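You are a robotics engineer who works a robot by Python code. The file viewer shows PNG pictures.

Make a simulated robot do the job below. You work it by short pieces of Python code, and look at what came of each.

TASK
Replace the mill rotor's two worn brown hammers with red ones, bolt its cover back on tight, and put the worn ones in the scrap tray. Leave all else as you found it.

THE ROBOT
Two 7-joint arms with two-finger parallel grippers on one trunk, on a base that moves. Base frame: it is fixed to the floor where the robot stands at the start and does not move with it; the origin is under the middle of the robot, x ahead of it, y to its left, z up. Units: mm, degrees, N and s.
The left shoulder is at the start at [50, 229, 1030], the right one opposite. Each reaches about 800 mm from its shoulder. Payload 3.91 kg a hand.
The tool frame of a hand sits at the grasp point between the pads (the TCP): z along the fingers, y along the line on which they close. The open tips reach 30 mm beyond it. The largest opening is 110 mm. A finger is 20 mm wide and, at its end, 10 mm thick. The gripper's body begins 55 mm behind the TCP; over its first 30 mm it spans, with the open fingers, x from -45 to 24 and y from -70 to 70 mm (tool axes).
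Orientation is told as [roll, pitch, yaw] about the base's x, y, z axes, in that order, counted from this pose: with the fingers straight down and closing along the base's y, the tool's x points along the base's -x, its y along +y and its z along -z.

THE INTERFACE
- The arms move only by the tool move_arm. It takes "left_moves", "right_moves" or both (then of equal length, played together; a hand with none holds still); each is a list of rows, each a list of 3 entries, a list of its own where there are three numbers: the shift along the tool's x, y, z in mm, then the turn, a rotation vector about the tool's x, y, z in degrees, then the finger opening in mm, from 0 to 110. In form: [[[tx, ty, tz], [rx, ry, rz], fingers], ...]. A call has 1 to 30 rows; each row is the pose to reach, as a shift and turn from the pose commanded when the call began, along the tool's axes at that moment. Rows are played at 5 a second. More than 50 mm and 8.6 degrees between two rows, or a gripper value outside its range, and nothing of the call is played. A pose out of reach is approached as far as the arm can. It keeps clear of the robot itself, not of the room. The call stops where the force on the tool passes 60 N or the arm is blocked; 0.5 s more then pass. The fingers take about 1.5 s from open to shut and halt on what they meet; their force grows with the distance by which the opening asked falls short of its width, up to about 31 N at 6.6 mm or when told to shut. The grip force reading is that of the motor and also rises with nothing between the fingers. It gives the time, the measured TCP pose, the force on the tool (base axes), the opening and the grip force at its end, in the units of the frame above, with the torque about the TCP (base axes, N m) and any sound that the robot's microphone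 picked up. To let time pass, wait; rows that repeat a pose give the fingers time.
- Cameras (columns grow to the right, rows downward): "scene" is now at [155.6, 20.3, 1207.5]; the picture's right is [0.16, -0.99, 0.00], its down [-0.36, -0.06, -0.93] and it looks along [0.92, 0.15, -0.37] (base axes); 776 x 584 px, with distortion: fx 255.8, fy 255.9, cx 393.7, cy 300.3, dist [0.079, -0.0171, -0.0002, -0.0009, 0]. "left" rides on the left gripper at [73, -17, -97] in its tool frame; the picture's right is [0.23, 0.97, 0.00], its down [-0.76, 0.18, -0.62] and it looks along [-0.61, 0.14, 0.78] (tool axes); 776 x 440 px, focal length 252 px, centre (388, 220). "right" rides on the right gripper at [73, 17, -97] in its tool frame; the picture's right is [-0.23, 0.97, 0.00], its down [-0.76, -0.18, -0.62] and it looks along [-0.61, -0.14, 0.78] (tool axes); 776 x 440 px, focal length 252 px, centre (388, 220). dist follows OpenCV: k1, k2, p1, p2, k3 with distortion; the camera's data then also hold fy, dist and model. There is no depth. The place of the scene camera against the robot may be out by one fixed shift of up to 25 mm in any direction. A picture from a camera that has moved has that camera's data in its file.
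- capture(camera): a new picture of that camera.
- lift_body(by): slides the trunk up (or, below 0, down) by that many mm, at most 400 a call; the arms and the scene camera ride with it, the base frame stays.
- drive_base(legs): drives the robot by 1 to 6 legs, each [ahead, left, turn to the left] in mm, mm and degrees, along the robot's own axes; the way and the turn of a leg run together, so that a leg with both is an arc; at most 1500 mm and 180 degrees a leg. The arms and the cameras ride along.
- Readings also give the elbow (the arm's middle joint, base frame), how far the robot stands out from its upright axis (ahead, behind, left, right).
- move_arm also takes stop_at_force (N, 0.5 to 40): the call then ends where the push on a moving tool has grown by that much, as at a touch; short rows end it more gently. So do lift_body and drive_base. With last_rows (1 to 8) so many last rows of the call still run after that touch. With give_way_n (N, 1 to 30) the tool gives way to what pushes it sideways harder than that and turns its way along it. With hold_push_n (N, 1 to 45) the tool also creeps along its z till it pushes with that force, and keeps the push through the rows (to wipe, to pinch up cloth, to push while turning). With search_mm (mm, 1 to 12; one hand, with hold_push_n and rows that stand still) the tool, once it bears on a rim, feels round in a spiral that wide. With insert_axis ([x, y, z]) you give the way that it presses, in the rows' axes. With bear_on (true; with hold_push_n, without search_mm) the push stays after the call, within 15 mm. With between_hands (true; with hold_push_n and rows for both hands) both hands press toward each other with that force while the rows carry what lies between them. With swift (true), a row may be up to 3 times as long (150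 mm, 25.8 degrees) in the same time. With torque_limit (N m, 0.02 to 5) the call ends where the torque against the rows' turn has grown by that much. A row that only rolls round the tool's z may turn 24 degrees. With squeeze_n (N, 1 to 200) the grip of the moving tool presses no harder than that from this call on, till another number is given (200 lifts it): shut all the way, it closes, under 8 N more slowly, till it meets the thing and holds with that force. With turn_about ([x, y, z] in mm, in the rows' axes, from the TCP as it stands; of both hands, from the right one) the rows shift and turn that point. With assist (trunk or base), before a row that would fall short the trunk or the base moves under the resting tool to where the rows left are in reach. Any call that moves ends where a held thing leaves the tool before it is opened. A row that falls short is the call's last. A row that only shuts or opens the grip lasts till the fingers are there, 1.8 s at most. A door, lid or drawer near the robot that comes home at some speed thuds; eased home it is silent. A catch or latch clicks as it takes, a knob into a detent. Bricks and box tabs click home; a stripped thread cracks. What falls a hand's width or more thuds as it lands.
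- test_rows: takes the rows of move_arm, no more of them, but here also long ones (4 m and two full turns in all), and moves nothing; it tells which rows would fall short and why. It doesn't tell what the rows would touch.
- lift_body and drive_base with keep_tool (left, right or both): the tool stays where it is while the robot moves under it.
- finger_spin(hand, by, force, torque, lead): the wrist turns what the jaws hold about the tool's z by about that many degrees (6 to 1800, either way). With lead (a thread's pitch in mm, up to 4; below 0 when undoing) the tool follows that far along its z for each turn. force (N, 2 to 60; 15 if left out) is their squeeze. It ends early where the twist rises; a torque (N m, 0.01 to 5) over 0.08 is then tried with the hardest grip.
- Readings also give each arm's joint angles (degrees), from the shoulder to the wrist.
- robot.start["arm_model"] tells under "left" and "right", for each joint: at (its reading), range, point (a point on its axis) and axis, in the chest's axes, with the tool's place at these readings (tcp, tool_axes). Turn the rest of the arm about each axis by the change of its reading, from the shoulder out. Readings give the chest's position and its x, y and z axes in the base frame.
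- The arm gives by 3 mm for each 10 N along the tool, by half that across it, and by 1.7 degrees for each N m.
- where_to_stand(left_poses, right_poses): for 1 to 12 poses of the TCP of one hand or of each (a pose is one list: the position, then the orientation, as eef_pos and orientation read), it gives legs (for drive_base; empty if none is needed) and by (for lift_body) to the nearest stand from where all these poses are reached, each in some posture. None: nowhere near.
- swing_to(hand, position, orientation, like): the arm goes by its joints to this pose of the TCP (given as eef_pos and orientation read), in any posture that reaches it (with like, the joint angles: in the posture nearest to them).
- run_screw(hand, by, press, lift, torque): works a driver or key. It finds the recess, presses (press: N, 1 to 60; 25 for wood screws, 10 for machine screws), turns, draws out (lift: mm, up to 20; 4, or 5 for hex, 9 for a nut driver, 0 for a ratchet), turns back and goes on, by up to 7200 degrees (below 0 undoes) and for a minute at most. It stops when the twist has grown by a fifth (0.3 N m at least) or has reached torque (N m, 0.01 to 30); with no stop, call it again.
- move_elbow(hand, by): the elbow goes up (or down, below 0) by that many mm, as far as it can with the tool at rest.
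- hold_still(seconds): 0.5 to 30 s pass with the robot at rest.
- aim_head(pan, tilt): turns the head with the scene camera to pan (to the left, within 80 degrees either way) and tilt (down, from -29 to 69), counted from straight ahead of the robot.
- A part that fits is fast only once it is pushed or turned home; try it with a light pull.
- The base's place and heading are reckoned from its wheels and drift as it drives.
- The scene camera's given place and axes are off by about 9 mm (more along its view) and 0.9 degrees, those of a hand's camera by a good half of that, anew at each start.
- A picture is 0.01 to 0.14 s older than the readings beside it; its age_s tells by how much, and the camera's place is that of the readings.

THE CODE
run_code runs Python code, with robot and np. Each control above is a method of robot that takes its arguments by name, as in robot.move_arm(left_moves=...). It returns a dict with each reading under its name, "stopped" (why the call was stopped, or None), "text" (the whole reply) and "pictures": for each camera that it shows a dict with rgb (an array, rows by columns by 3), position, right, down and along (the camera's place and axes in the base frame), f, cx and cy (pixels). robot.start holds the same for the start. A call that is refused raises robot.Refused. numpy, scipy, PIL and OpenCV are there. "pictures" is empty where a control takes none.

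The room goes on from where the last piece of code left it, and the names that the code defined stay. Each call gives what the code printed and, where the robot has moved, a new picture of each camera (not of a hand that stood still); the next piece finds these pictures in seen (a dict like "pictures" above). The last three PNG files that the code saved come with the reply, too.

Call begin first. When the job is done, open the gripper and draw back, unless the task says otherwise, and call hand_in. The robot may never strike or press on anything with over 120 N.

Request:
begin()

```text
The code runs in /workdir/runs/start0.
t: 0.0
left_eef_pos: [480.3, 98.8, 1162.7]
left_orientation: [0.0, -0.1, 0.0]
left_force: [-0.4, 0.0, 0.4]
left_wrist_torque: [0.02, 0.01, -0.01]
left_opening: 109.9
left_grip_force: 0.2
left_joint angles: [127.9, 14.9, -92.0, 57.9, -61.3, 115.2, -131.1]
left_elbow: [289.4, 289.6, 1216.7]
right_eef_pos: [354.2, -302.6, 1118.9]
right_orientation: [0.0, -0.1, 0.0]
right_force: [-1.1, -0.3, -0.6]
right_wrist_torque: [-0.01, 0.04, 0.01]
right_opening: 110.2
right_grip_force: 0.1
right_joint angles: [144.1, 58.6, -105.1, 100.9, -55.6, 115.2, -133.7]
right_elbow: [157.6, -485.8, 1170.3]
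trunk travel left (down, up): [-250.0, 253.0]
robot x, y, heading: [0.4, 1.9, 0.0]
stands out: [528.0, 295.0, 353.0, 551.0]
chest position: [-0.6, -0.2, 1030.4]
chest axes: [[1.0, 0.0, 0.0], [0.0, 1.0, 0.0], [0.0, 0.0, 1.0]]
head pan, tilt: [9.2, 21.6]
at 0 s; pictures: scene, right, left
```

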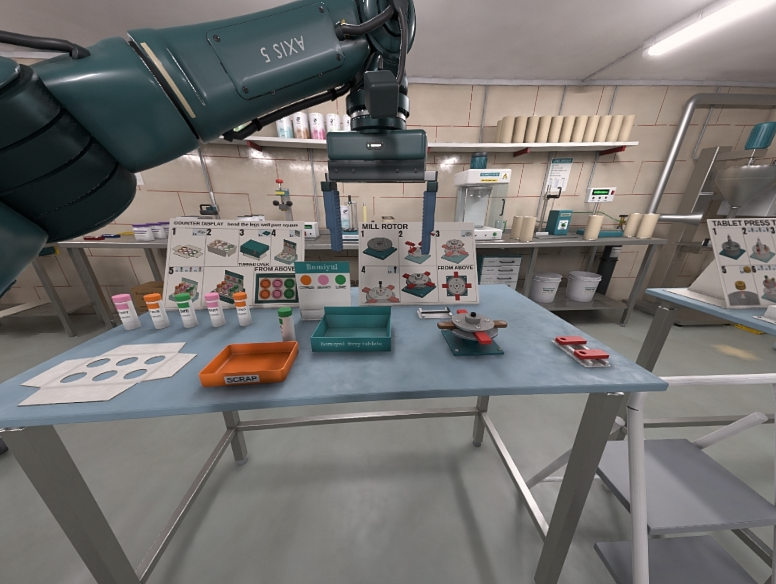

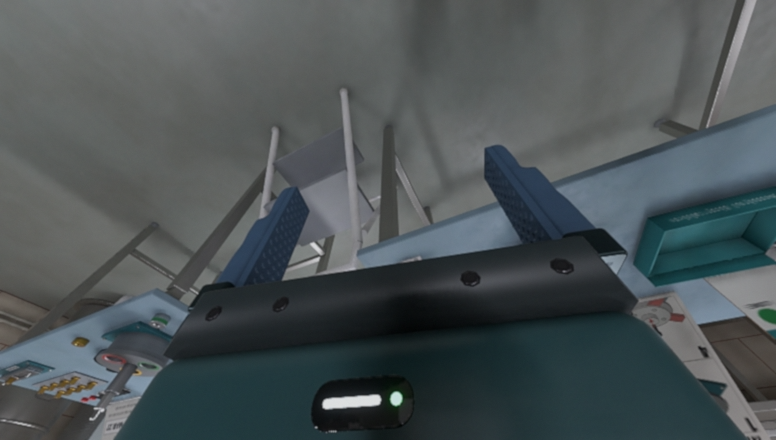

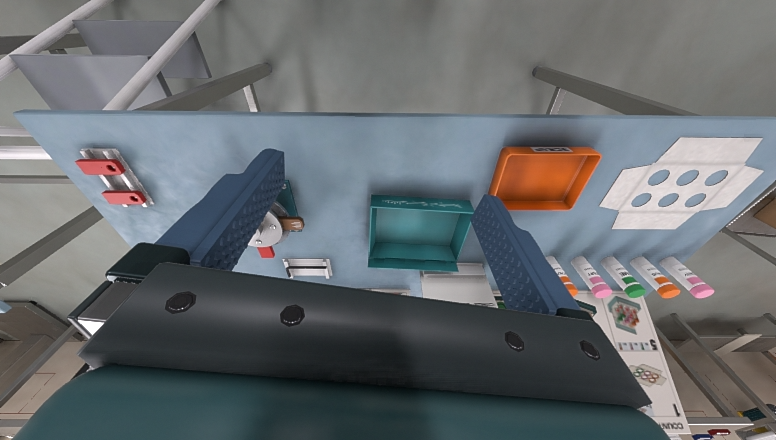

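```python
from PIL import Image
import cv2, json
st=robot.start
print(st.keys())
for k,v in st['pictures'].items():
    print(k,{a:b for a,b in v.items() if a!='rgb'})
print(st['arm_model'])
def crop(pic,box,name,s=4):
    im=Image.fromarray(pic['rgb'] if isinstance(pic,dict) else pic)
    c=im.crop(box); c=c.resize((c.width*s,c.height*s),Image.LANCZOS); c.save(name)
crop(st['pictures']['scene'],(350,210,490,310),'a.png',8)
crop(st['pictures']['scene'],(400,290,630,380),'b.png',6)
```

```text
dict_keys(['stopped', 'text', 't', 'left_eef_pos', 'left_orientation', 'left_force', 'left_wrist_torque', 'left_opening', 'left_grip_force', 'left_joint angles', 'left_elbow', 'right_eef_pos', 'right_orientation', 'right_force', 'right_wrist_torque', 'right_opening', 'right_grip_force', 'right_joint angles', 'right_elbow', 'trunk travel left (down, up)', 'robot x, y, heading', 'stands out', 'chest position', 'chest axes', 'head pan, tilt', 'pictures', 'arm_model'])
scene {'position': array([ 155.6,   20.3, 1207.5]), 'right': array([ 0.1592, -0.9872,  0.    ]), 'down': array([-0.364 , -0.0587, -0.9296]), 'along': array([ 0.9177,  0.148 , -0.3687]), 'f': 255.8, 'cx': 393.7, 'cy': 300.3, 'fy': 255.9, 'dist': array([ 0.079 , -0.0171, -0.0002, -0.0009,  0.    ]), 'model': 'radial', 'age_s': 0.079}
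right {'position': array([ 280.8, -285.1, 1215.1]), 'right': array([ 0.2271,  0.9739, -0.0013]), 'down': array([ 0.7617, -0.1768,  0.6234]), 'along': array([ 0.6069, -0.1425, -0.7819]), 'f': 251.5, 'cx': 388.0, 'cy': 220.0, 'age_s': 0.106}
left {'position': array([ 407.1,   82.4, 1260.9]), 'right': array([-2.293e-01,  9.734e-01, -9.000e-04]), 'down': array([0.7607, 0.1797, 0.6237]), 'along': array([ 0.6073,  0.1423, -0.7817]), 'f': 251.5, 'cx': 388.0, 'cy': 220.0, 'age_s': 0.084}
{'left': {'at': [127.9, 14.88, -92.01, 57.92, -61.34, 115.16, -131.06], 'range': [[-66.0, 170.0], [-23.0, 147.0], [-147.0, 147.0], [2.0, 144.0], [-164.0, 164.0], [-115.0, 115.0], [-172.0, 172.0]], 'point': [[50.0, 164.6, 0.0], [50.0, 229.0, 0.0], [120.9, 252.9, 55.2], [290.9, 289.3, 186.6], [358.6, 238.4, 236.2], [479.9, 99.3, 323.0], [479.9, 99.3, 268.0]], 'axis': [[0.0, -1.0, 0.0], [-0.6143, 0.0, 0.7891], [-0.7626, -0.2568, -0.5937], [0.6068, 0.0339, -0.7941], [-0.5949, 0.682, -0.4255], [0.7536, 0.6573, 0.0], [-0.0002, 0.0003, 1.0]], 'slides': [False, False, False, False, False, False, False], 'tcp': [479.9, 99.3, 133.0], 'tool_axes': [[-1.0, -0.0006, -0.0002], [-0.0006, 1.0, -0.0003], [0.0002, -0.0003, -1.0]]}, 'right': {'at': [144.08, 58.62, -105.15, 100.87, -55.62, 115.16, -133.66], 'range': [[-66.0, 170.0], [-23.0, 147.0], [-147.0, 147.0], [2.0, 144.0], [-164.0, 164.0], [-115.0, 115.0], [-172.0, 172.0]], 'point': [[50.0, -164.6, 0.0], [50.0, -229.0, 0.0], [78.4, -308.4, 39.2], [158.6, -483.6, 141.0], [227.2, -435.6, 192.1], [354.7, -302.1, 278.8], [354.7, -302.1, 223.8]], 'axis': [[0.0, -1.0, 0.0], [0.8099, 0.0, -0.5866], [0.3055, -0.8537, 0.4217], [-0.6509, 0.136, 0.7469], [0.6249, 0.6546, 0.4253], [-0.7233, 0.6905, 0.0], [0.0001, 0.0001, -1.0]], 'slides': [False, False, False, False, False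, False, False], 'tcp': [354.7, -302.1, 88.8], 'tool_axes': [[-1.0, 0.0002, -0.0001], [0.0002, 1.0, 0.0001], [0.0001, 0.0001, -1.0]]}}
at 0 s; pictures: a.png, b.png
```

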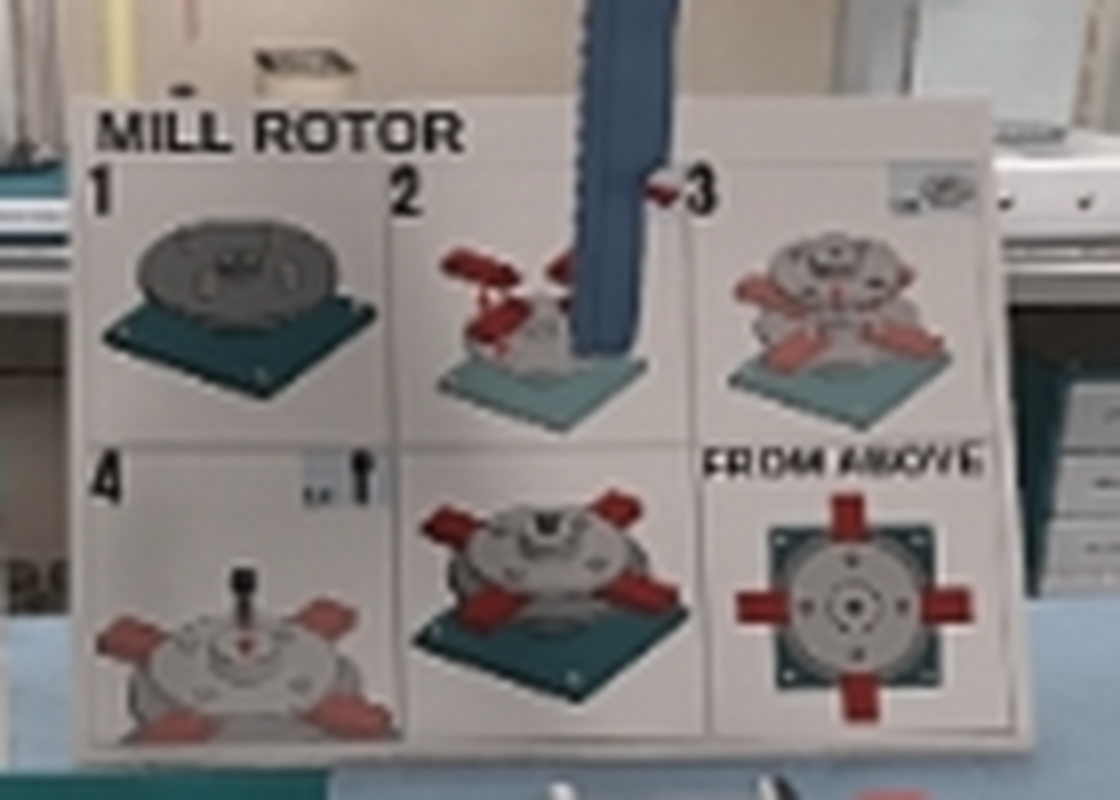

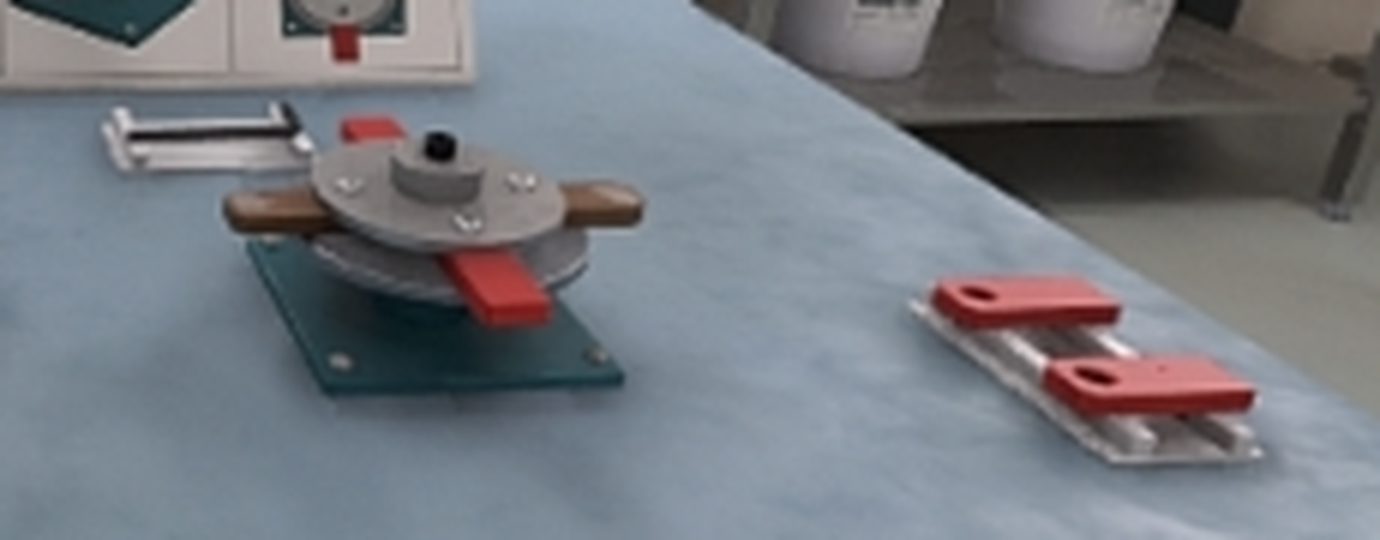

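```python
from scipy.spatial.transform import Rotation as Rot
R0=np.array([[-1,0,0],[0,1,0],[0,0,-1.]])
def RofO(o): return Rot.from_euler('xyz',o,degrees=True).as_matrix()@R0
def OofR(R): return Rot.from_matrix(R@R0.T).as_euler('xyz',degrees=True)
def ray(p,u,v):
    if 'dist' in p:
        K=np.array([[p['f'],0,p['cx']],[0,p['fy'],p['cy']],[0,0,1]])
        x,y=cv2.undistortPointsIter(np.array([[[u,v]]],float),K,p['dist'],None,None,(3,100,1e-9))[0,0]
    else:
        x,y=(u-p['cx'])/p['f'],(v-p['cy'])/p['f']
    d=p['right']*x+p['down']*y+p['along']
    return np.array(p['position'],float),d/np.linalg.norm(d)
def onz(p,u,v,z):
    o,d=ray(p,u,v); return o+d*(z-o[2])/d[2]
def proj(p,X):
    d=np.array(X,float)-p['position']; c=np.array([d@p['right'],d@p['down'],d@p['along']])
    if 'dist' in p:
        K=np.array([[p['f'],0,p['cx']],[0,p['fy'],p['cy']],[0,0,1]])
        return cv2.projectPoints(c[None],np.zeros(3),np.zeros(3),K,p['dist'])[0][0,0]
    return np.array([p['cx']+p['f']*c[0]/c[2],p['cy']+p['f']*c[1]/c[2]])
def tri(*obs):
    A=np.zeros((3,3));b=np.zeros(3);rs=[]
    for p,u,v in obs:
        o,d=ray(p,u,v);M=np.eye(3)-np.outer(d,d);A+=M;b+=M@o;rs.append((o,M))
    X=np.linalg.solve(A,b)
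    return X.round(1),[round(float(np.linalg.norm(M@(X-o))),1) for o,M in rs]
S=st['pictures']['scene'];L=st['pictures']['left']
print('corner',tri((S,668,384),(L,16,111)))
print('red near',tri((S,583,352.5),(L,111,167)))
print('red far',tri((S,563,339),(L,134,199)))
print('tray fl',tri((S,199,374),(L,602,149)))
print('tray fr',tri((S,287,369),(L,503,148)))
print('brown tip',tri((S,438,324),(L,303,224)))
print('key',tri((S,421,312),(L,327,268)))
```

```text
corner (array([ 623.4, -399.3,  891.5]), [1.1, 1.1])
red near (array([ 676.1, -288.9,  909.2]), [1.2, 1.2])
red far (array([ 735.6, -278.6,  906.1]), [2.5, 2.5])
tray fl (array([477.1, 410.1, 920.4]), [0.7, 0.7])
tray fr (array([507.6, 270.7, 922. ]), [0.7, 0.7])
brown tip (array([702. ,   4.1, 934.8]), [0.6, 0.6])
key (array([852.3,  50.1, 895.7]), [0.6, 0.6])
at 0 s; pictures: none, as the robot has not moved
```

```python
r=robot.aim_head(pan=-25,tilt=65); print(r['text'])
p=robot.capture(camera='scene'); print(p.keys()); 
```

```text
t: 1.5
left_eef_pos: [480.4, 98.8, 1162.7]
left_orientation: [0.0, -0.1, 0.0]
left_force: [-0.7, -0.2, -0.4]
left_wrist_torque: [0.04, 0.0, 0.0]
left_opening: 109.9
left_grip_force: 0.1
left_joint angles: [127.9, 14.9, -92.0, 57.9, -61.3, 115.2, -131.1]
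left_elbow: [289.4, 289.6, 1216.7]
right_eef_pos: [354.2, -302.6, 1118.9]
right_orientation: [0.0, -0.1, 0.0]
right_force: [-0.3, 0.6, -0.7]
right_wrist_torque: [0.01, 0.03, -0.01]
right_opening: 110.2
right_grip_force: 0.1
right_joint angles: [144.1, 58.6, -105.1, 100.9, -55.6, 115.2, -133.7]
right_elbow: [157.6, -485.8, 1170.3]
trunk travel left (down, up): [-250.0, 253.0]
robot x, y, heading: [0.4, 1.9, 0.0]
stands out: [528.0, 295.0, 353.0, 551.0]
chest position: [-0.6, -0.2, 1030.4]
chest axes: [[1.0, 0.0, 0.0], [0.0, 1.0, 0.0], [0.0, 0.0, 1.0]]
head pan, tilt: [-25.0, 65.0]
dict_keys(['stopped', 'text', 'taken', 'pictures'])
at 2 s; pictures: scene
```

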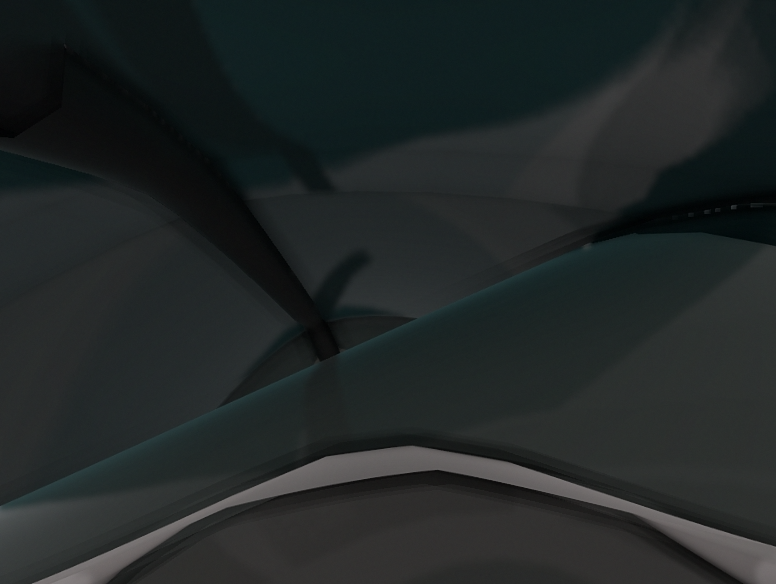

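```python
r=robot.aim_head(pan=-15,tilt=40)
p=robot.capture(camera='scene'); print({a:b for a,b in p['pictures']['scene'].items() if a!='rgb'})
print(robot.where_to_stand(left_poses=[[[540,350,980],[0,0,13]],[[715,-80,1000],[0,0,13]]],right_poses=[[[690,-300,910],[0,0,13]],[[850,0,900],[0,0,13]],[[715,-80,1100],[0,0,13]]]))
```

```text
{'position': array([ 139.3,  -29.4, 1168.3]), 'right': array([-0.2579, -0.9662,  0.    ]), 'down': array([-0.6214,  0.1659, -0.7658]), 'along': array([ 0.7399, -0.1975, -0.6431]), 'f': 255.8, 'cx': 393.7, 'cy': 300.3, 'fy': 255.9, 'dist': array([ 0.079 , -0.0171, -0.0002, -0.0009,  0.    ]), 'model': 'radial', 'age_s': 0.091}
Traceback (most recent call last):
  File "code4", line 4, in <module>
    print(robot.where_to_stand(left_poses=[[[540,350,980],[0,0,13]],[[715,-80,1000],[0,0,13]]],right_poses=[[[690,-300,910],[0,0,13]],[[850,0,900],[0,0,13]],[[715,-80,1100],[0,0,13]]]))
          ~~~~~~~~~~~~~~~~~~~~^^^^^^^^^^^^^^^^^^^^^^^^^^^^^^^^^^^^^^^^^^^^^^^^^^^^^^^^^^^^^^^^^^^^^^^^^^^^^^^^^^^^^^^^^^^^^^^^^^^^^^^^^^^^^^^^^^^^^^^^^^^^^^^^^^^^^^^^^^^^^^^^^^^^^^^^^^
Refused: a pose must be a list of 6 entries
at 3 s; pictures: scene
```

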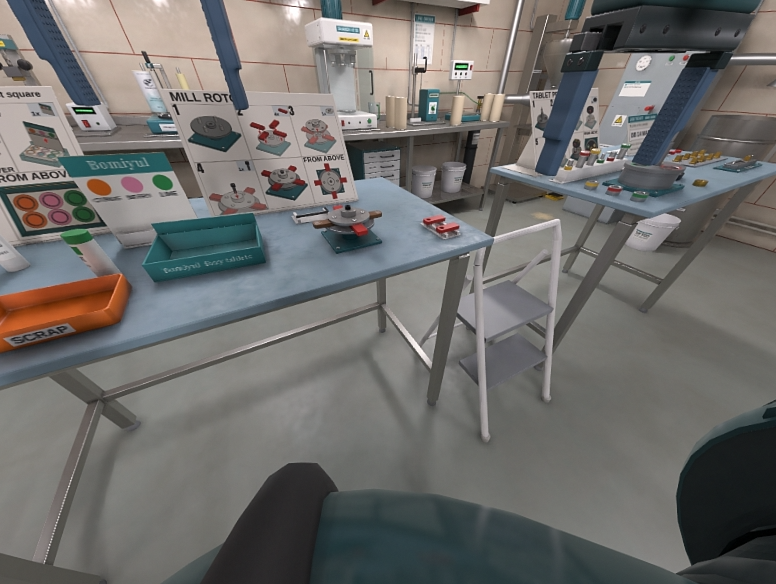

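```python
S2=seen['scene']
for n,(u,v) in dict(leg=(432,403),lad1=(487,440),lad2=(547,401),legback=(383,331)).items(): print(n,onz(S2,u,v,0).round())
print('corner',tri((S2,494,240),(L,16,111),(S,668,384)))
print(onz(S2,479,252,890), onz(S2,0,385,890))
print(robot.where_to_stand(left_poses=[[540,350,980,0,0,13],[715,-80,1000,0,0,13]],right_poses=[[690,-300,910,0,0,13],[850,0,900,0,0,13],[715,-80,1100,0,0,13]]))
```

```text
leg [ 702. -369.    0.]
lad1 [ 494. -533.    0.]
lad2 [ 581. -898.    0.]
legback [1214. -248.    0.]
corner (array([ 628. , -407.2,  883.6]), [4.5, 2.7, 4.0])
[ 568.26357366 -334.06351697  890.        ] [429.96594709 355.96033855 890.        ]
{'stopped': None, 'text': 'legs: [[375.0, 0.0, 0.0], [0.0, 0.0, 15.0]]\nby: 0.0', 'legs': [[375.0, 0.0, 0.0], [0.0, 0.0, 15.0]], 'by': 0.0, 'pictures': {}}
at 3 s; pictures: scene
```

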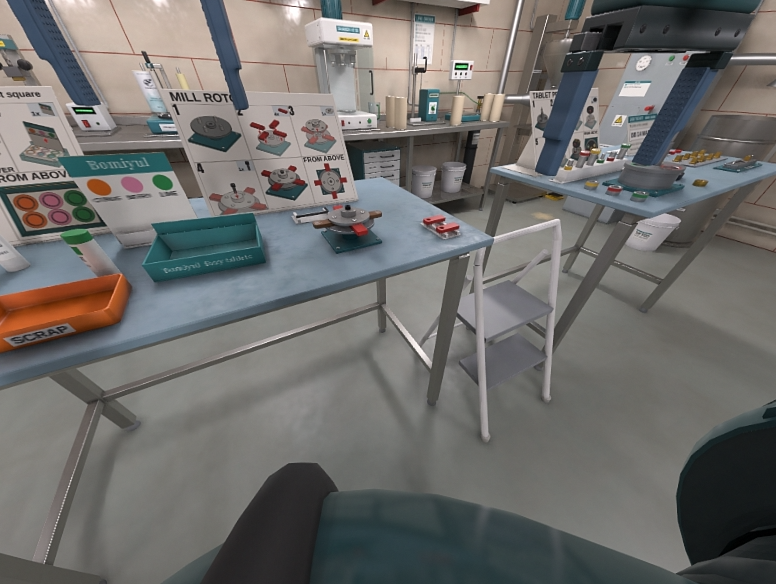

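```python
r=robot.lift_body(by=170); print(r['stopped'])
r=robot.drive_base(legs=[[0,0,13],[255,-170,0]]); print(r['text'])
r=robot.aim_head(pan=-5,tilt=38)
```

```text
None
t: 8.8
left_eef_pos: [731.5, 93.3, 1331.7]
left_orientation: [0.0, -0.1, 12.8]
left_force: [1.3, 0.2, -0.5]
left_wrist_torque: [-0.01, 0.02, 0.04]
left_opening: 109.9
left_grip_force: 0.0
left_joint angles: [128.1, 14.8, -92.3, 57.8, -61.1, 115.1, -131.2]
left_elbow: [503.4, 235.5, 1385.7]
right_eef_pos: [698.4, -326.9, 1289.1]
right_orientation: [0.0, 0.0, 12.9]
right_force: [-0.6, 0.4, -0.3]
right_wrist_torque: [0.02, 0.02, -0.02]
right_opening: 110.2
right_grip_force: 0.0
right_joint angles: [144.0, 58.6, -104.9, 100.8, -55.6, 115.3, -133.6]
right_elbow: [547.9, -545.7, 1340.3]
trunk travel left (down, up): [-419.0, 84.0]
robot x, y, heading: [284.7, -113.4, 12.8]
stands out: [528.0, 295.0, 353.0, 551.0]
chest position: [284.9, -110.6, 1199.4]
chest axes: [[0.9751, 0.2218, -0.0003], [-0.2218, 0.9751, 0.0002], [0.0004, -0.0001, 1.0]]
head pan, tilt: [-14.9, 40.0]
at 10 s; pictures: scene, right, left
```

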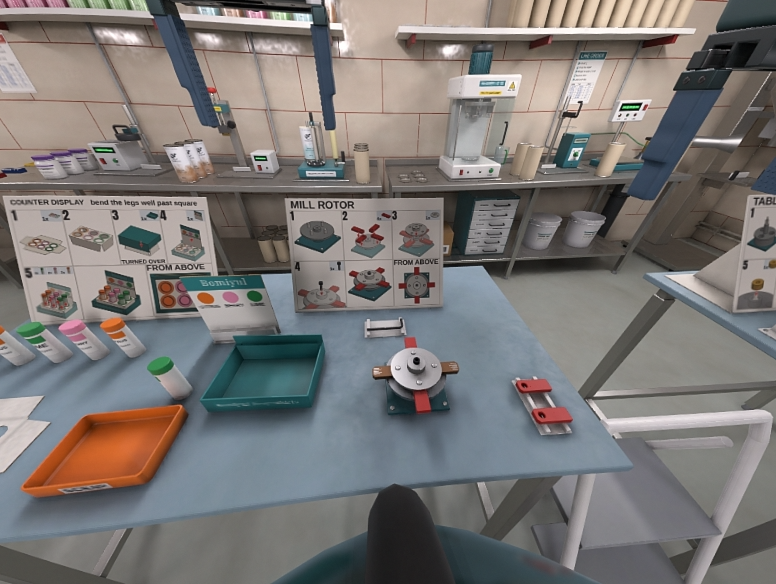

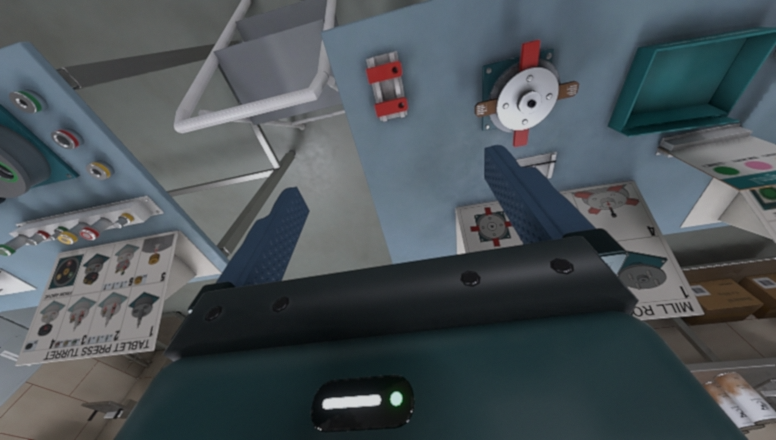

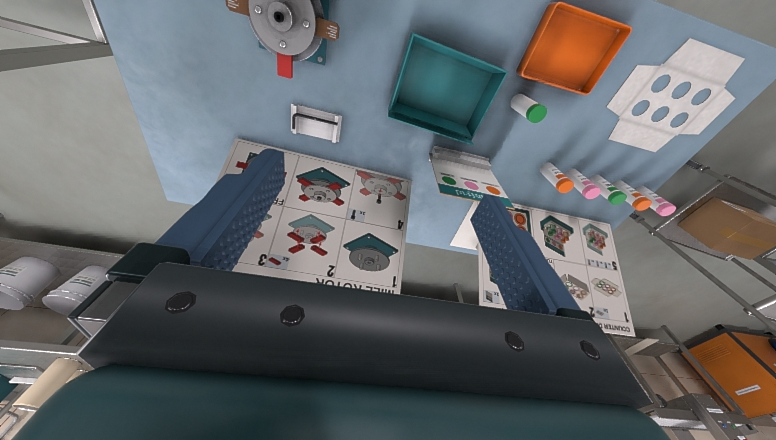

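```python
S3=seen['scene'];L3=seen['left'];R3=seen['right']
crop(S3,(280,195,450,315),'a.png',8)
crop(S3,(350,305,480,425),'b.png',8)
crop(L3,(210,0,370,160),'c.png',6)
print('bolt',tri((S3,416,360),(L3,279,18),(R3,532,103)))
print('key left',tri((S3,367,329),(L3,337,124)))
print('key right',tri((S3,402,326),(L3,295,116)))
```

```text
bolt (array([735.1, -89.4, 953.5]), [7.6, 3.6, 7.5])
key left (array([863.2,  37.7, 902.3]), [1.7, 1.7])
key right (array([886.4, -44.8, 900.4]), [2.4, 2.4])
at 10 s; pictures: a.png, b.png, c.png
```

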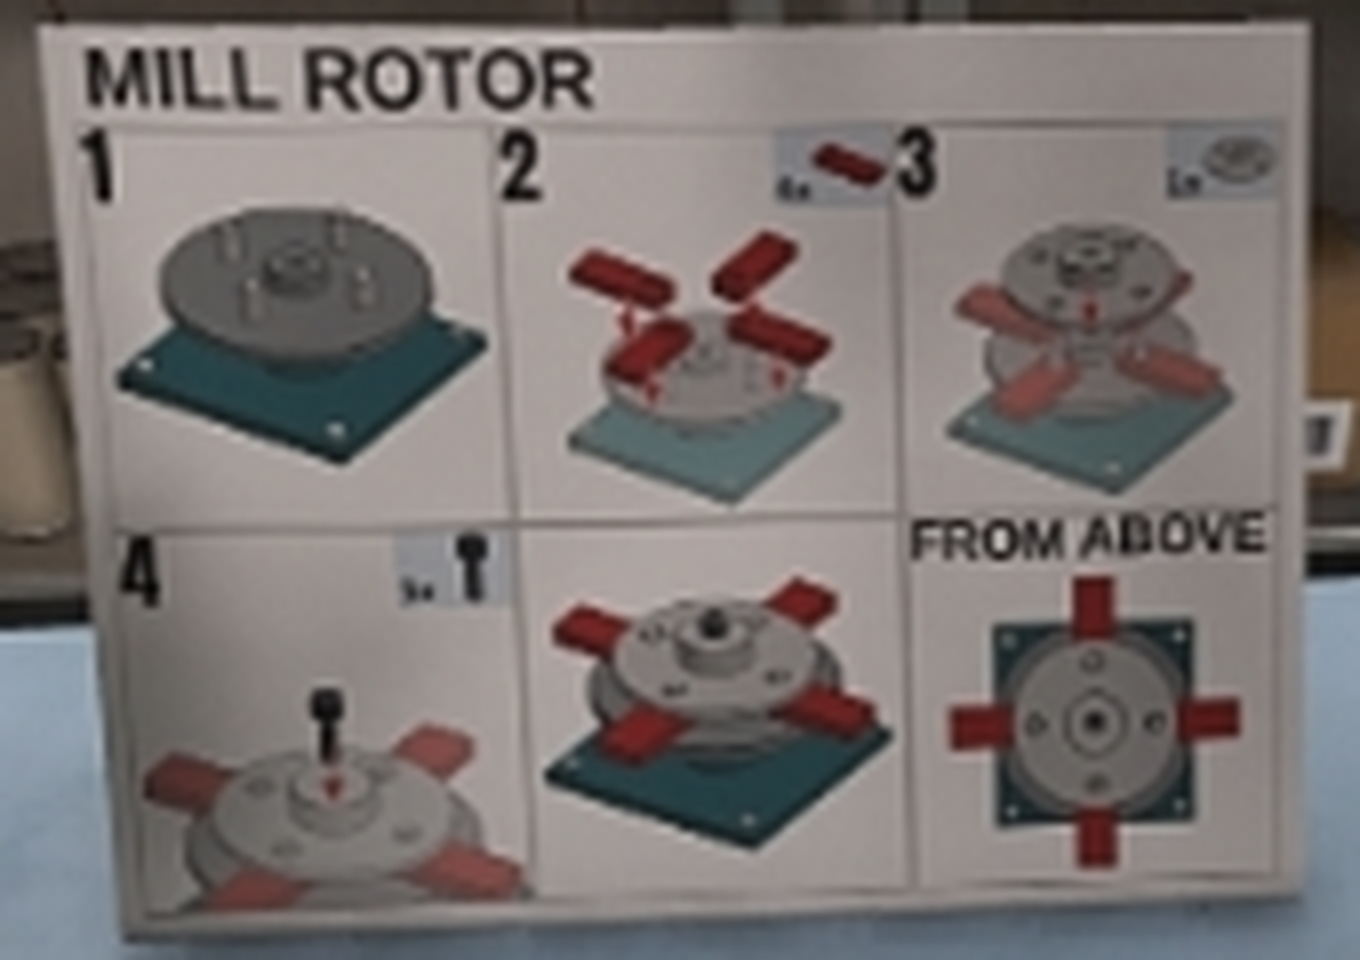

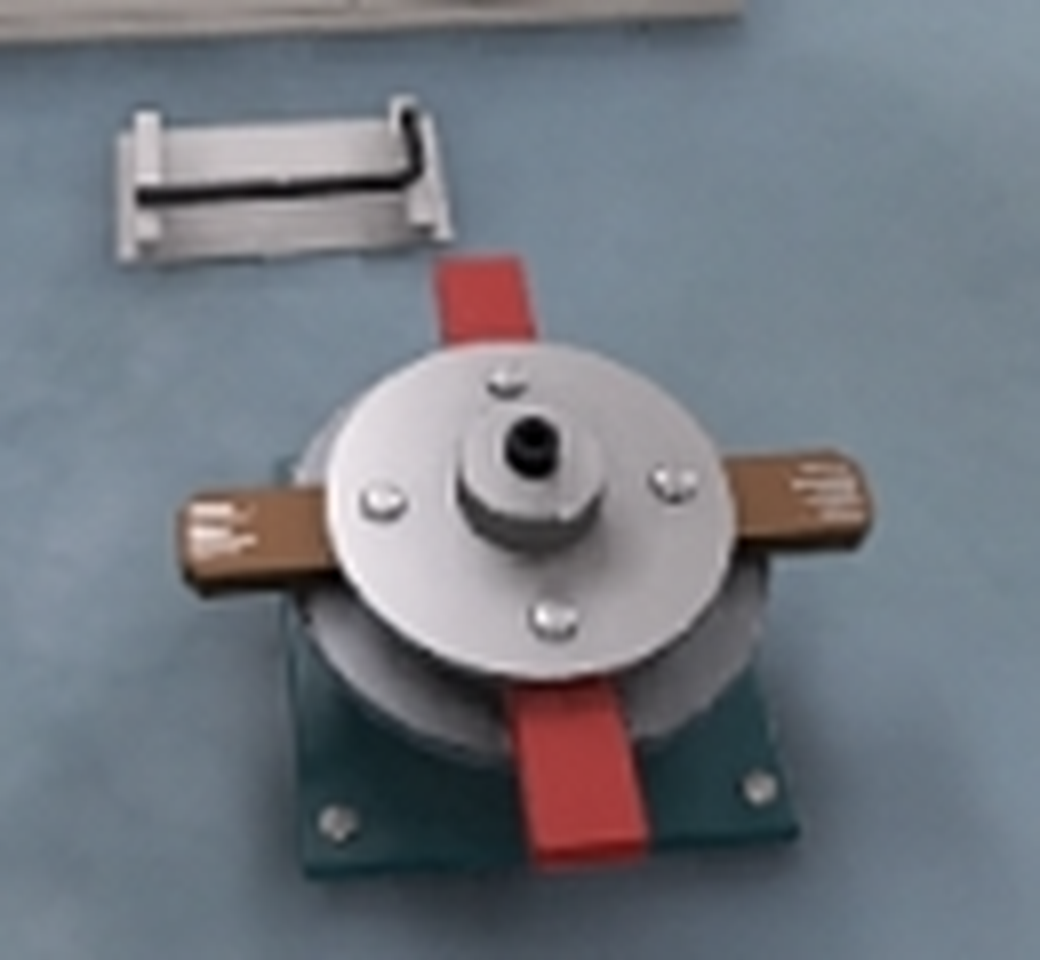

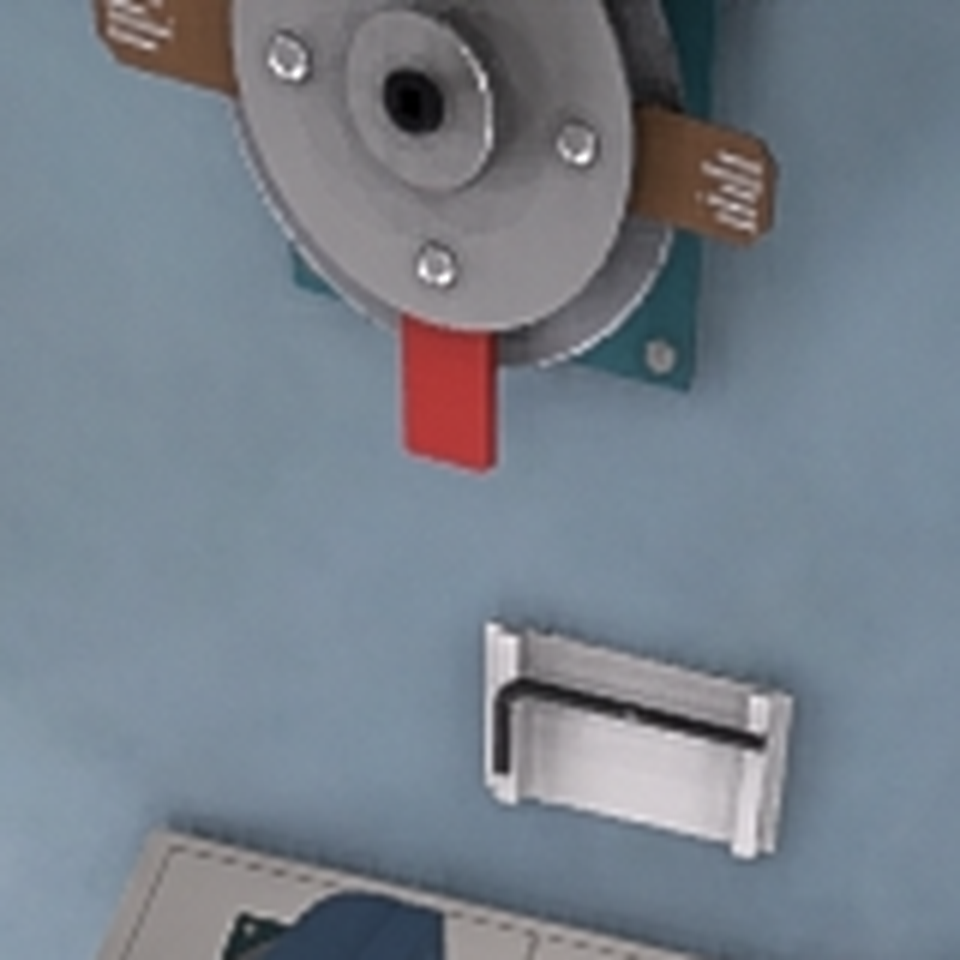

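```python
import time
TH=13.0
Q=Rot.from_euler('z',TH,degrees=True).as_matrix()   # W -> base
def toW(x): return Q.T@np.array(x,float)
def toB(x): return Q@np.array(x,float)
def Rz(a): return Rot.from_euler('z',a,degrees=True).as_matrix()
def Ry(a): return Rot.from_euler('y',a,degrees=True).as_matrix()
def Rx(a): return Rot.from_euler('x',a,degrees=True).as_matrix()
cur={}
def upd(r):
    for k,v in r.items():
        if k!='pictures': cur[k]=v
    return r
upd(robot.hold_still(seconds=0.5))
def pose(h): return toW(cur[h+'_eef_pos']), Q.T@RofO(cur[h+'_orientation'])
OPEN={'left':110,'right':110}
def show(h):
    p,R=pose(h)
    print(h,'p',p.round(1),'rpy',OofR(R).round(1),'F',toW(cur[h+'_force']).round(1),'T',toW(cur[h+'_wrist_torque']).round(2),'open',cur[h+'_opening'],'grip',cur[h+'_grip_force'],'q',cur[h+'_joint angles'],'stop',cur['stopped'])
def mkrows(p0,Ra,p1,Rb,op,step=35,astep=7):
    d=Ra.T@(np.array(p1,float)-p0); rv=Rot.from_matrix(Ra.T@Rb).as_rotvec(degrees=True)
    n=int(max(1,np.ceil(np.linalg.norm(d)/step),np.ceil(np.linalg.norm(rv)/astep)))
    return [[(d*i/n).tolist(),(rv*i/n).tolist(),op] for i in range(1,n+1)]
def mv(h,rows,**kw):
    r=upd(robot.move_arm(**{h+'_moves':rows},**kw)); OPEN[h]=rows[-1][2]; return r
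def test(h,p,R):
    p0,Ra=pose(h); rows=mkrows(p0,Ra,p,R,OPEN[h],50,8.5)
    if len(rows)>30: rows=rows[1::2]+[rows[-1]]
    return robot.test_rows(**{h+'_moves':rows})['text']
def go(h,p=None,R=None,op=None,step=35,astep=7,fix=0,**kw):
    p0,Ra=pose(h)
    p=p0 if p is None else np.array(p,float); R=Ra if R is None else R
    op=OPEN[h] if op is None else op
    rows=mkrows(p0,Ra,p,R,op,step,astep)
    if len(rows)>30:
        r=mv(h,rows[:30],**kw)
        if r['stopped']: print('STOP',r['stopped']); return r
        return go(h,p,R,op,step,astep,fix,**kw)
    r=mv(h,rows,**kw)
    if r['stopped']: print('STOP',r['stopped']); return r
    for i in range(fix):
        p0,Ra=pose(h)
        if np.linalg.norm(p0-p)<0.25 and np.linalg.norm(Rot.from_matrix(Ra.T@R).as_rotvec(degrees=True))<0.2: break
        r=mv(h,mkrows(p0,Ra,p,R,op),**kw)
    return r
def rel(h,d,op=None,step=35,**kw):
    p0,Ra=pose(h); return mv(h,mkrows(p0,Ra,p0+np.array(d,float),Ra,OPEN[h] if op is None else op,step),**kw)
def grip(h,op,n=1,**kw): return mv(h,[[[0,0,0],[0,0,0],op]]*n,**kw)
def picW(p):
    q=dict(p)
    for k in ('position','right','down','along'): q[k]=toW(p[k])
    return q
PICS={}
def snap(cam,name):
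    q=picW(robot.capture(camera=cam)['pictures'][cam]); q['cam']=cam
    if cam!='scene': q['tp'],q['tR']=pose(cam)
    PICS[name]=q; return q
show('left');show('right')
print(toW([735,-89,955]),toW([863,38,902]),toW([886,-45,900]),toW([284.7,-113.4,0]))
print(test('left',[700,-235,1060],R0))
```

```text
left p [ 733.6  -73.6 1331.8] rpy [-0.  -0.1 -0.1] F [0.7 0.2 0.6] T [-0.01 -0.03  0.  ] open 109.9 grip 0.0 q [128.1, 14.8, -92.3, 57.8, -61.1, 115.1, -131.2] stop None
right p [ 607.  -475.6 1289.3] rpy [ 0.   0.  -0.1] F [-0.  -0.5 -0.2] T [ 0.    0.01 -0.02] open 110.2 grip 0.0 q [144.0, 58.6, -104.9, 100.7, -55.6, 115.3, -133.6] stop None
[ 696.14135378 -252.05796071  955.        ] [ 849.42950597 -157.10669744  902.        ] [ 853.16907995 -243.15328706  900.        ] [ 251.89370788 -174.53713052    0.        ]
every row is in reach
at 10 s; pictures: scene
```

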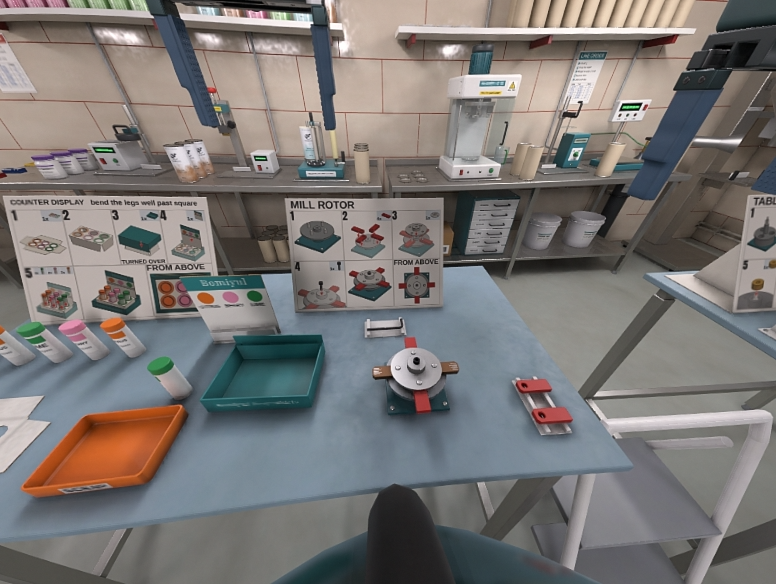

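```python
go('left',[690,-240,1040],R0); show('left')
q=snap('left','l1'); crop(q,(240,20,540,270),'a.png',4)
```

```text
left p [ 688.1 -242.3 1042.1] rpy [ 0.1 -0.1 -0.1] F [ 0.9  0.4 -0.7] T [-0.01  0.    0.  ] open 109.9 grip 0.0 q [109.1, 0.2, -107.8, 81.5, -67.9, 76.4, -104.3] stop None
at 13 s; pictures: scene, left, a.png
```

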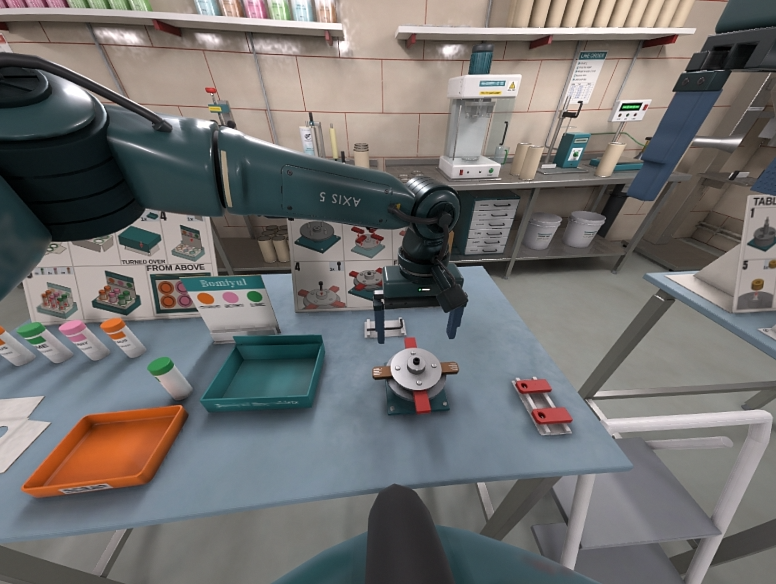

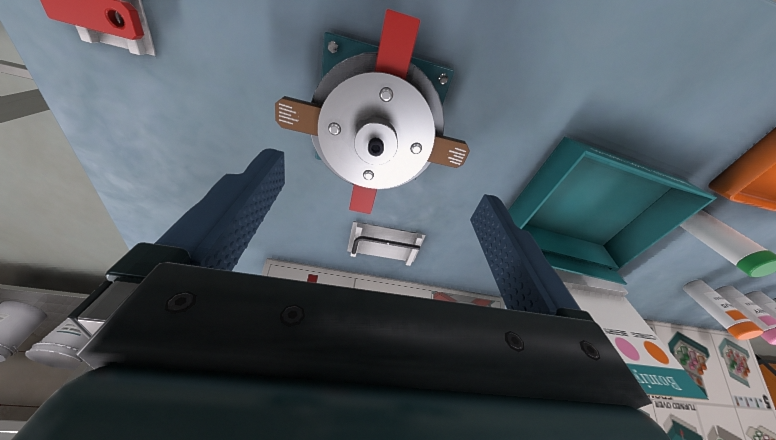

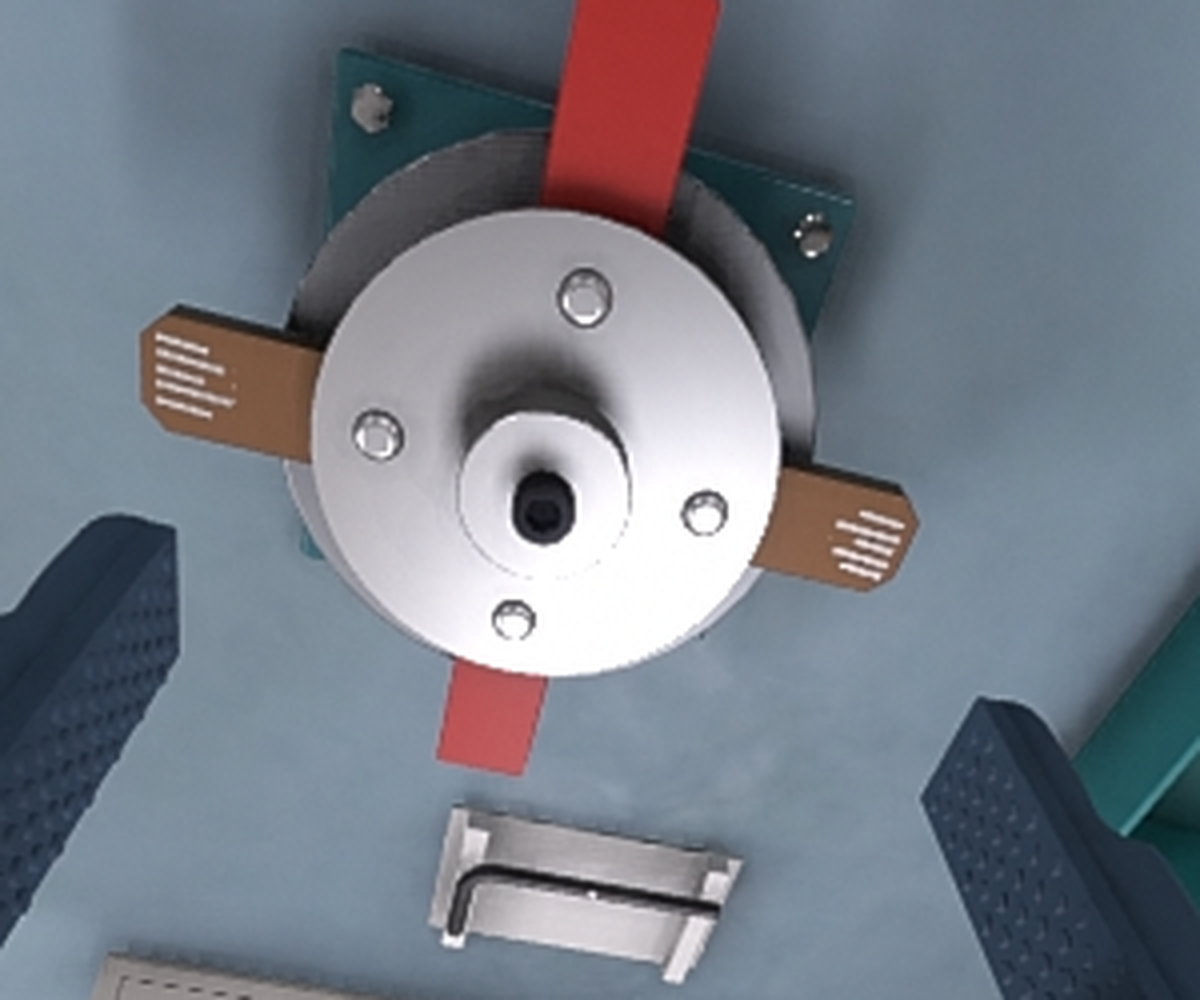

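```python
views={'l2':([690,-245,1005],Rz(0)@R0),'l3':([690,-245,1010],Rz(-45)@R0),'l4':([690,-245,1010],Rz(90)@R0),'l5':([690,-245,1010],Rz(180)@R0)}
for n,(p,R) in views.items():
    if n=='l4': go('left',p,Rz(20)@R0)
    print(n,test('left',p,R))
    r=go('left',p,R); robot.hold_still(seconds=0.5); upd(robot.hold_still(seconds=0.5)); show('left'); snap('left',n)
    if r['stopped']: break
def mosaic(names,box,s,fn,cols=2):
    ims=[Image.fromarray(PICS[n]['rgb']).crop(box) for n in names]
    w,h=ims[0].size; M=Image.new('RGB',(w*s*cols,h*s*((len(ims)+cols-1)//cols)))
    for i,im in enumerate(ims): M.paste(im.resize((w*s,h*s),Image.LANCZOS),((i%cols)*w*s,(i//cols)*h*s))
    M.save(fn)
mosaic(['l2','l3','l4','l5'],(200,0,560,280),2,'a.png')
```

```text
l2 every row is in reach
left p [ 689.6 -243.1 1003.6] rpy [-0.  -0.1 -0.1] F [ 0.3 -0.1  1. ] T [-0.03 -0.03 -0.01] open 109.9 grip 0.1 q [105.3, -0.6, -110.2, 81.4, -71.0, 72.9, -103.5] stop None
l3 every row is in reach
left p [ 691.  -245.1 1009.1] rpy [ -0.1   0.1 -44.7] F [ 0.3  0.  -0.2] T [-0.01  0.02 -0.01] open 109.9 grip 0.1 q [102.9, -0.2, -106.4, 80.5, -74.1, 76.4, -147.6] stop None
l4 every row is in reach
left p [ 690.2 -244.  1010. ] rpy [ 0.2  0.1 90. ] F [ 0.1  0.3 -0.4] T [ 0.01 -0.02  0.  ] open 109.9 grip 0.2 q [113.1, -4.0, -119.2, 81.0, -59.6, 66.0, -17.6] stop None
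l5 every row is in reach
left p [ 689.  -243.9 1009.6] rpy [1.0e-01 1.0e-01 1.8e+02] F [ 0.5  0.1 -0.4] T [-0.   -0.01  0.  ] open 109.9 grip 0.0 q [119.4, -8.0, -127.3, 81.5, -49.1, 59.5, 68.0] stop None
at 27 s; pictures: scene, left, a.png
```

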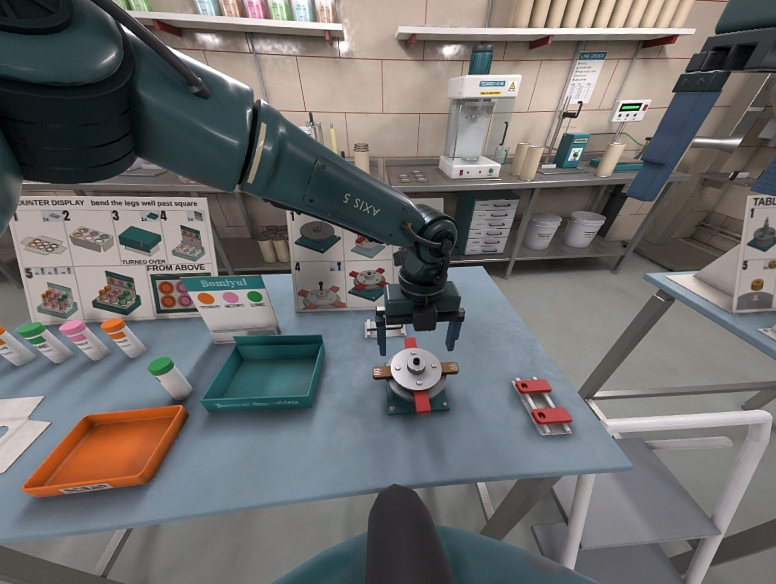

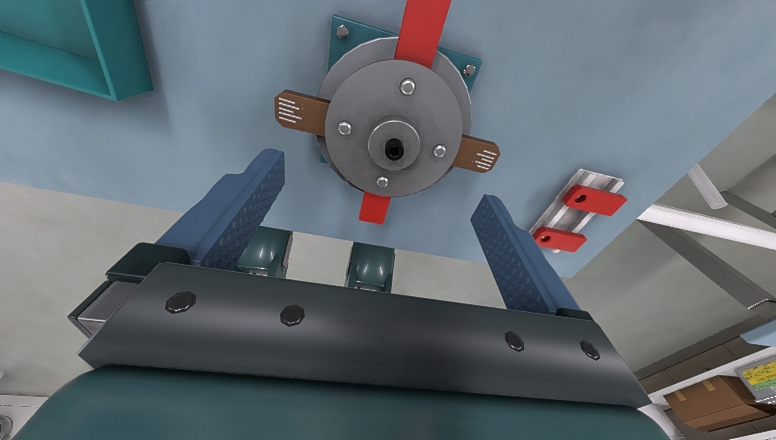

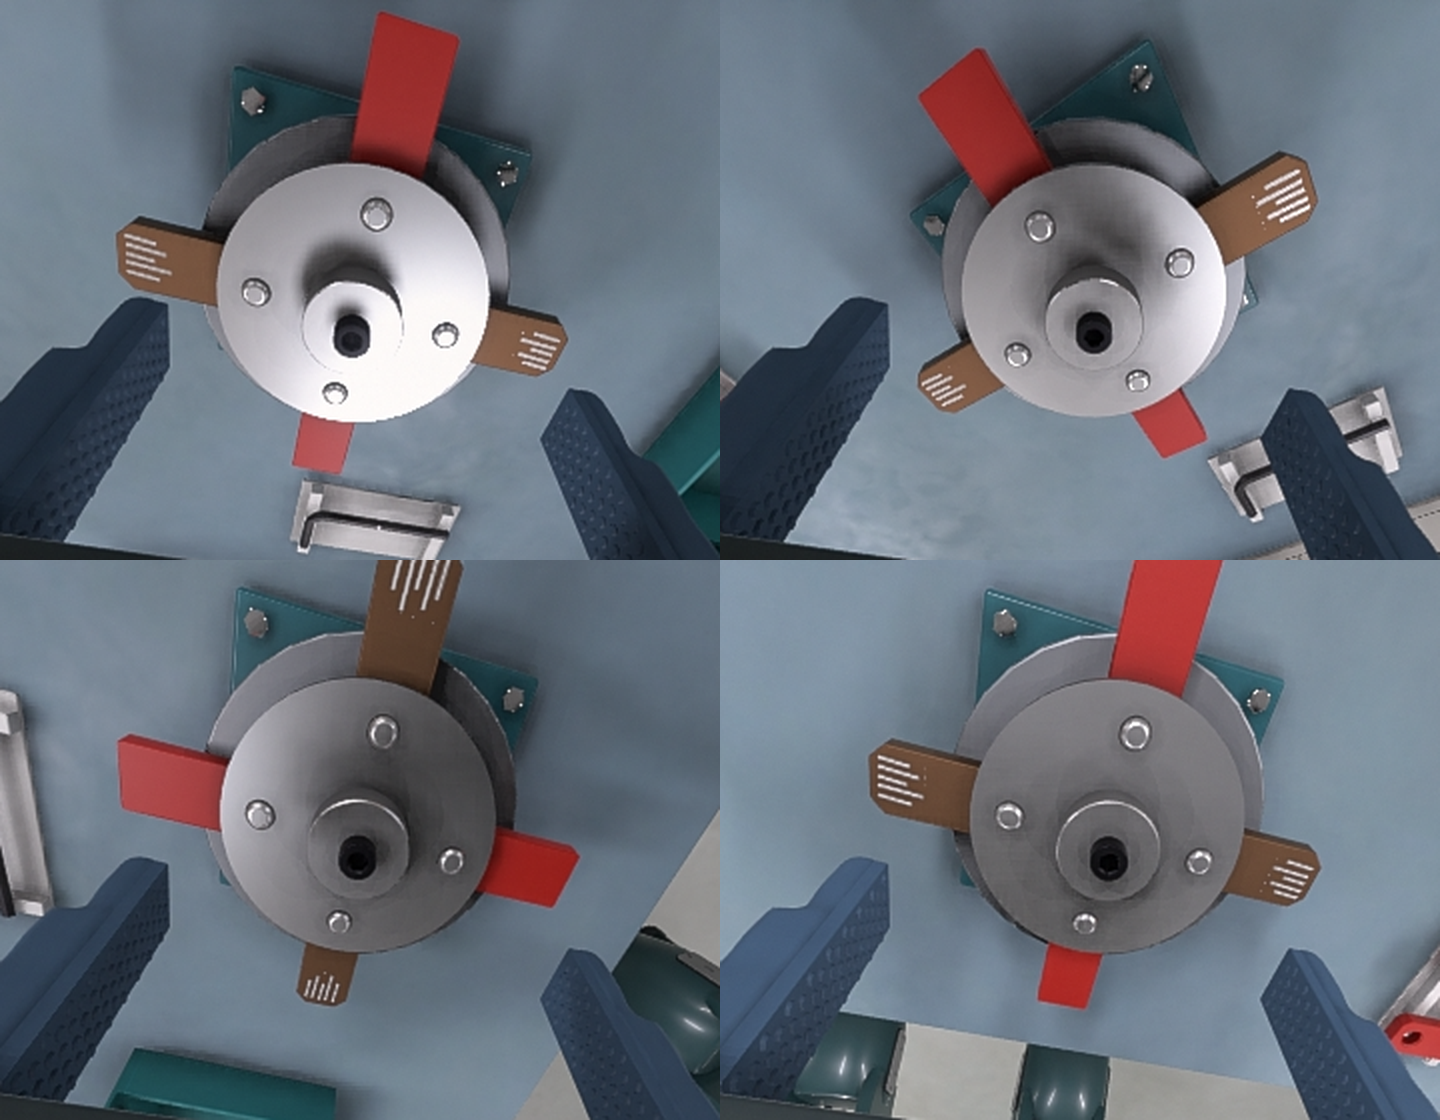

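```python
l1=PICS['l1']
print('card bottom',onz(l1,267,258,888),onz(l1,480,293,888))
S3w=picW(S3);L3w=picW(L3)
print('card top-left',tri((S3w,285,198.5),(picW(S2),156,90)), 'top right',tri((S3w,443.5,198),(picW(S2),334,94)))
go('left',[690,-245,1050],Rz(90)@R0); go('left',[690,-245,1050],R0)
for n,(p,R) in {'l6':([730,-215,1090],Rz(0)@R0),'l7':([700,-245,1020],Ry(25)@R0),'l8':([800,-205,1000],Rz(0)@R0)}.items():
    t=test('left',p,R); print(n,t)
    if 'every' not in t: continue
    r=go('left',p,R); upd(robot.hold_still(seconds=0.7)); show('left'); snap('left',n)
    if r['stopped']: break
mosaic(['l6','l7','l8'],(200,0,560,280),2,'a.png')
```

```text
card bottom [ 917.98233563 -369.01371214  888.        ] [926.19690263 -30.25332345 888.        ]
card top-left (array([1155.2,   51.2, 1124.2]), [7.3, 7.3]) top right (array([1113.4, -381.8, 1125.7]), [3.2, 3.2])
l6 every row is in reach
left p [ 729.  -213.3 1089.7] rpy [ 0.1 -0.1 -0.2] F [ 0.2  0.5 -0.4] T [ 0.06 -0.    0.03] open 109.9 grip 0.0 q [108.4, 3.6, -101.2, 73.8, -69.7, 86.0, -112.3] stop None
l7 every row is in reach
left p [ 700.2 -248.9 1020.3] rpy [-0.3 25.2 -0.1] F [ 0.3 -0.8 -0.9] T [-0.02 -0.01  0.01] open 109.9 grip 0.0 q [94.2, -7.2, -100.1, 51.9, -58.5, 97.3, -121.3] stop None
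l8 every row is in reach
left p [ 802.8 -205.7 1004. ] rpy [0.2 0.  0.2] F [ 0.6 -0.6  0.3] T [ 0.03 -0.01 -0.01] open 109.9 grip 0.1 q [97.3, -2.8, -107.1, 52.9, -73.5, 81.0, -126.5] stop None
at 39 s; pictures: scene, left, a.png
```

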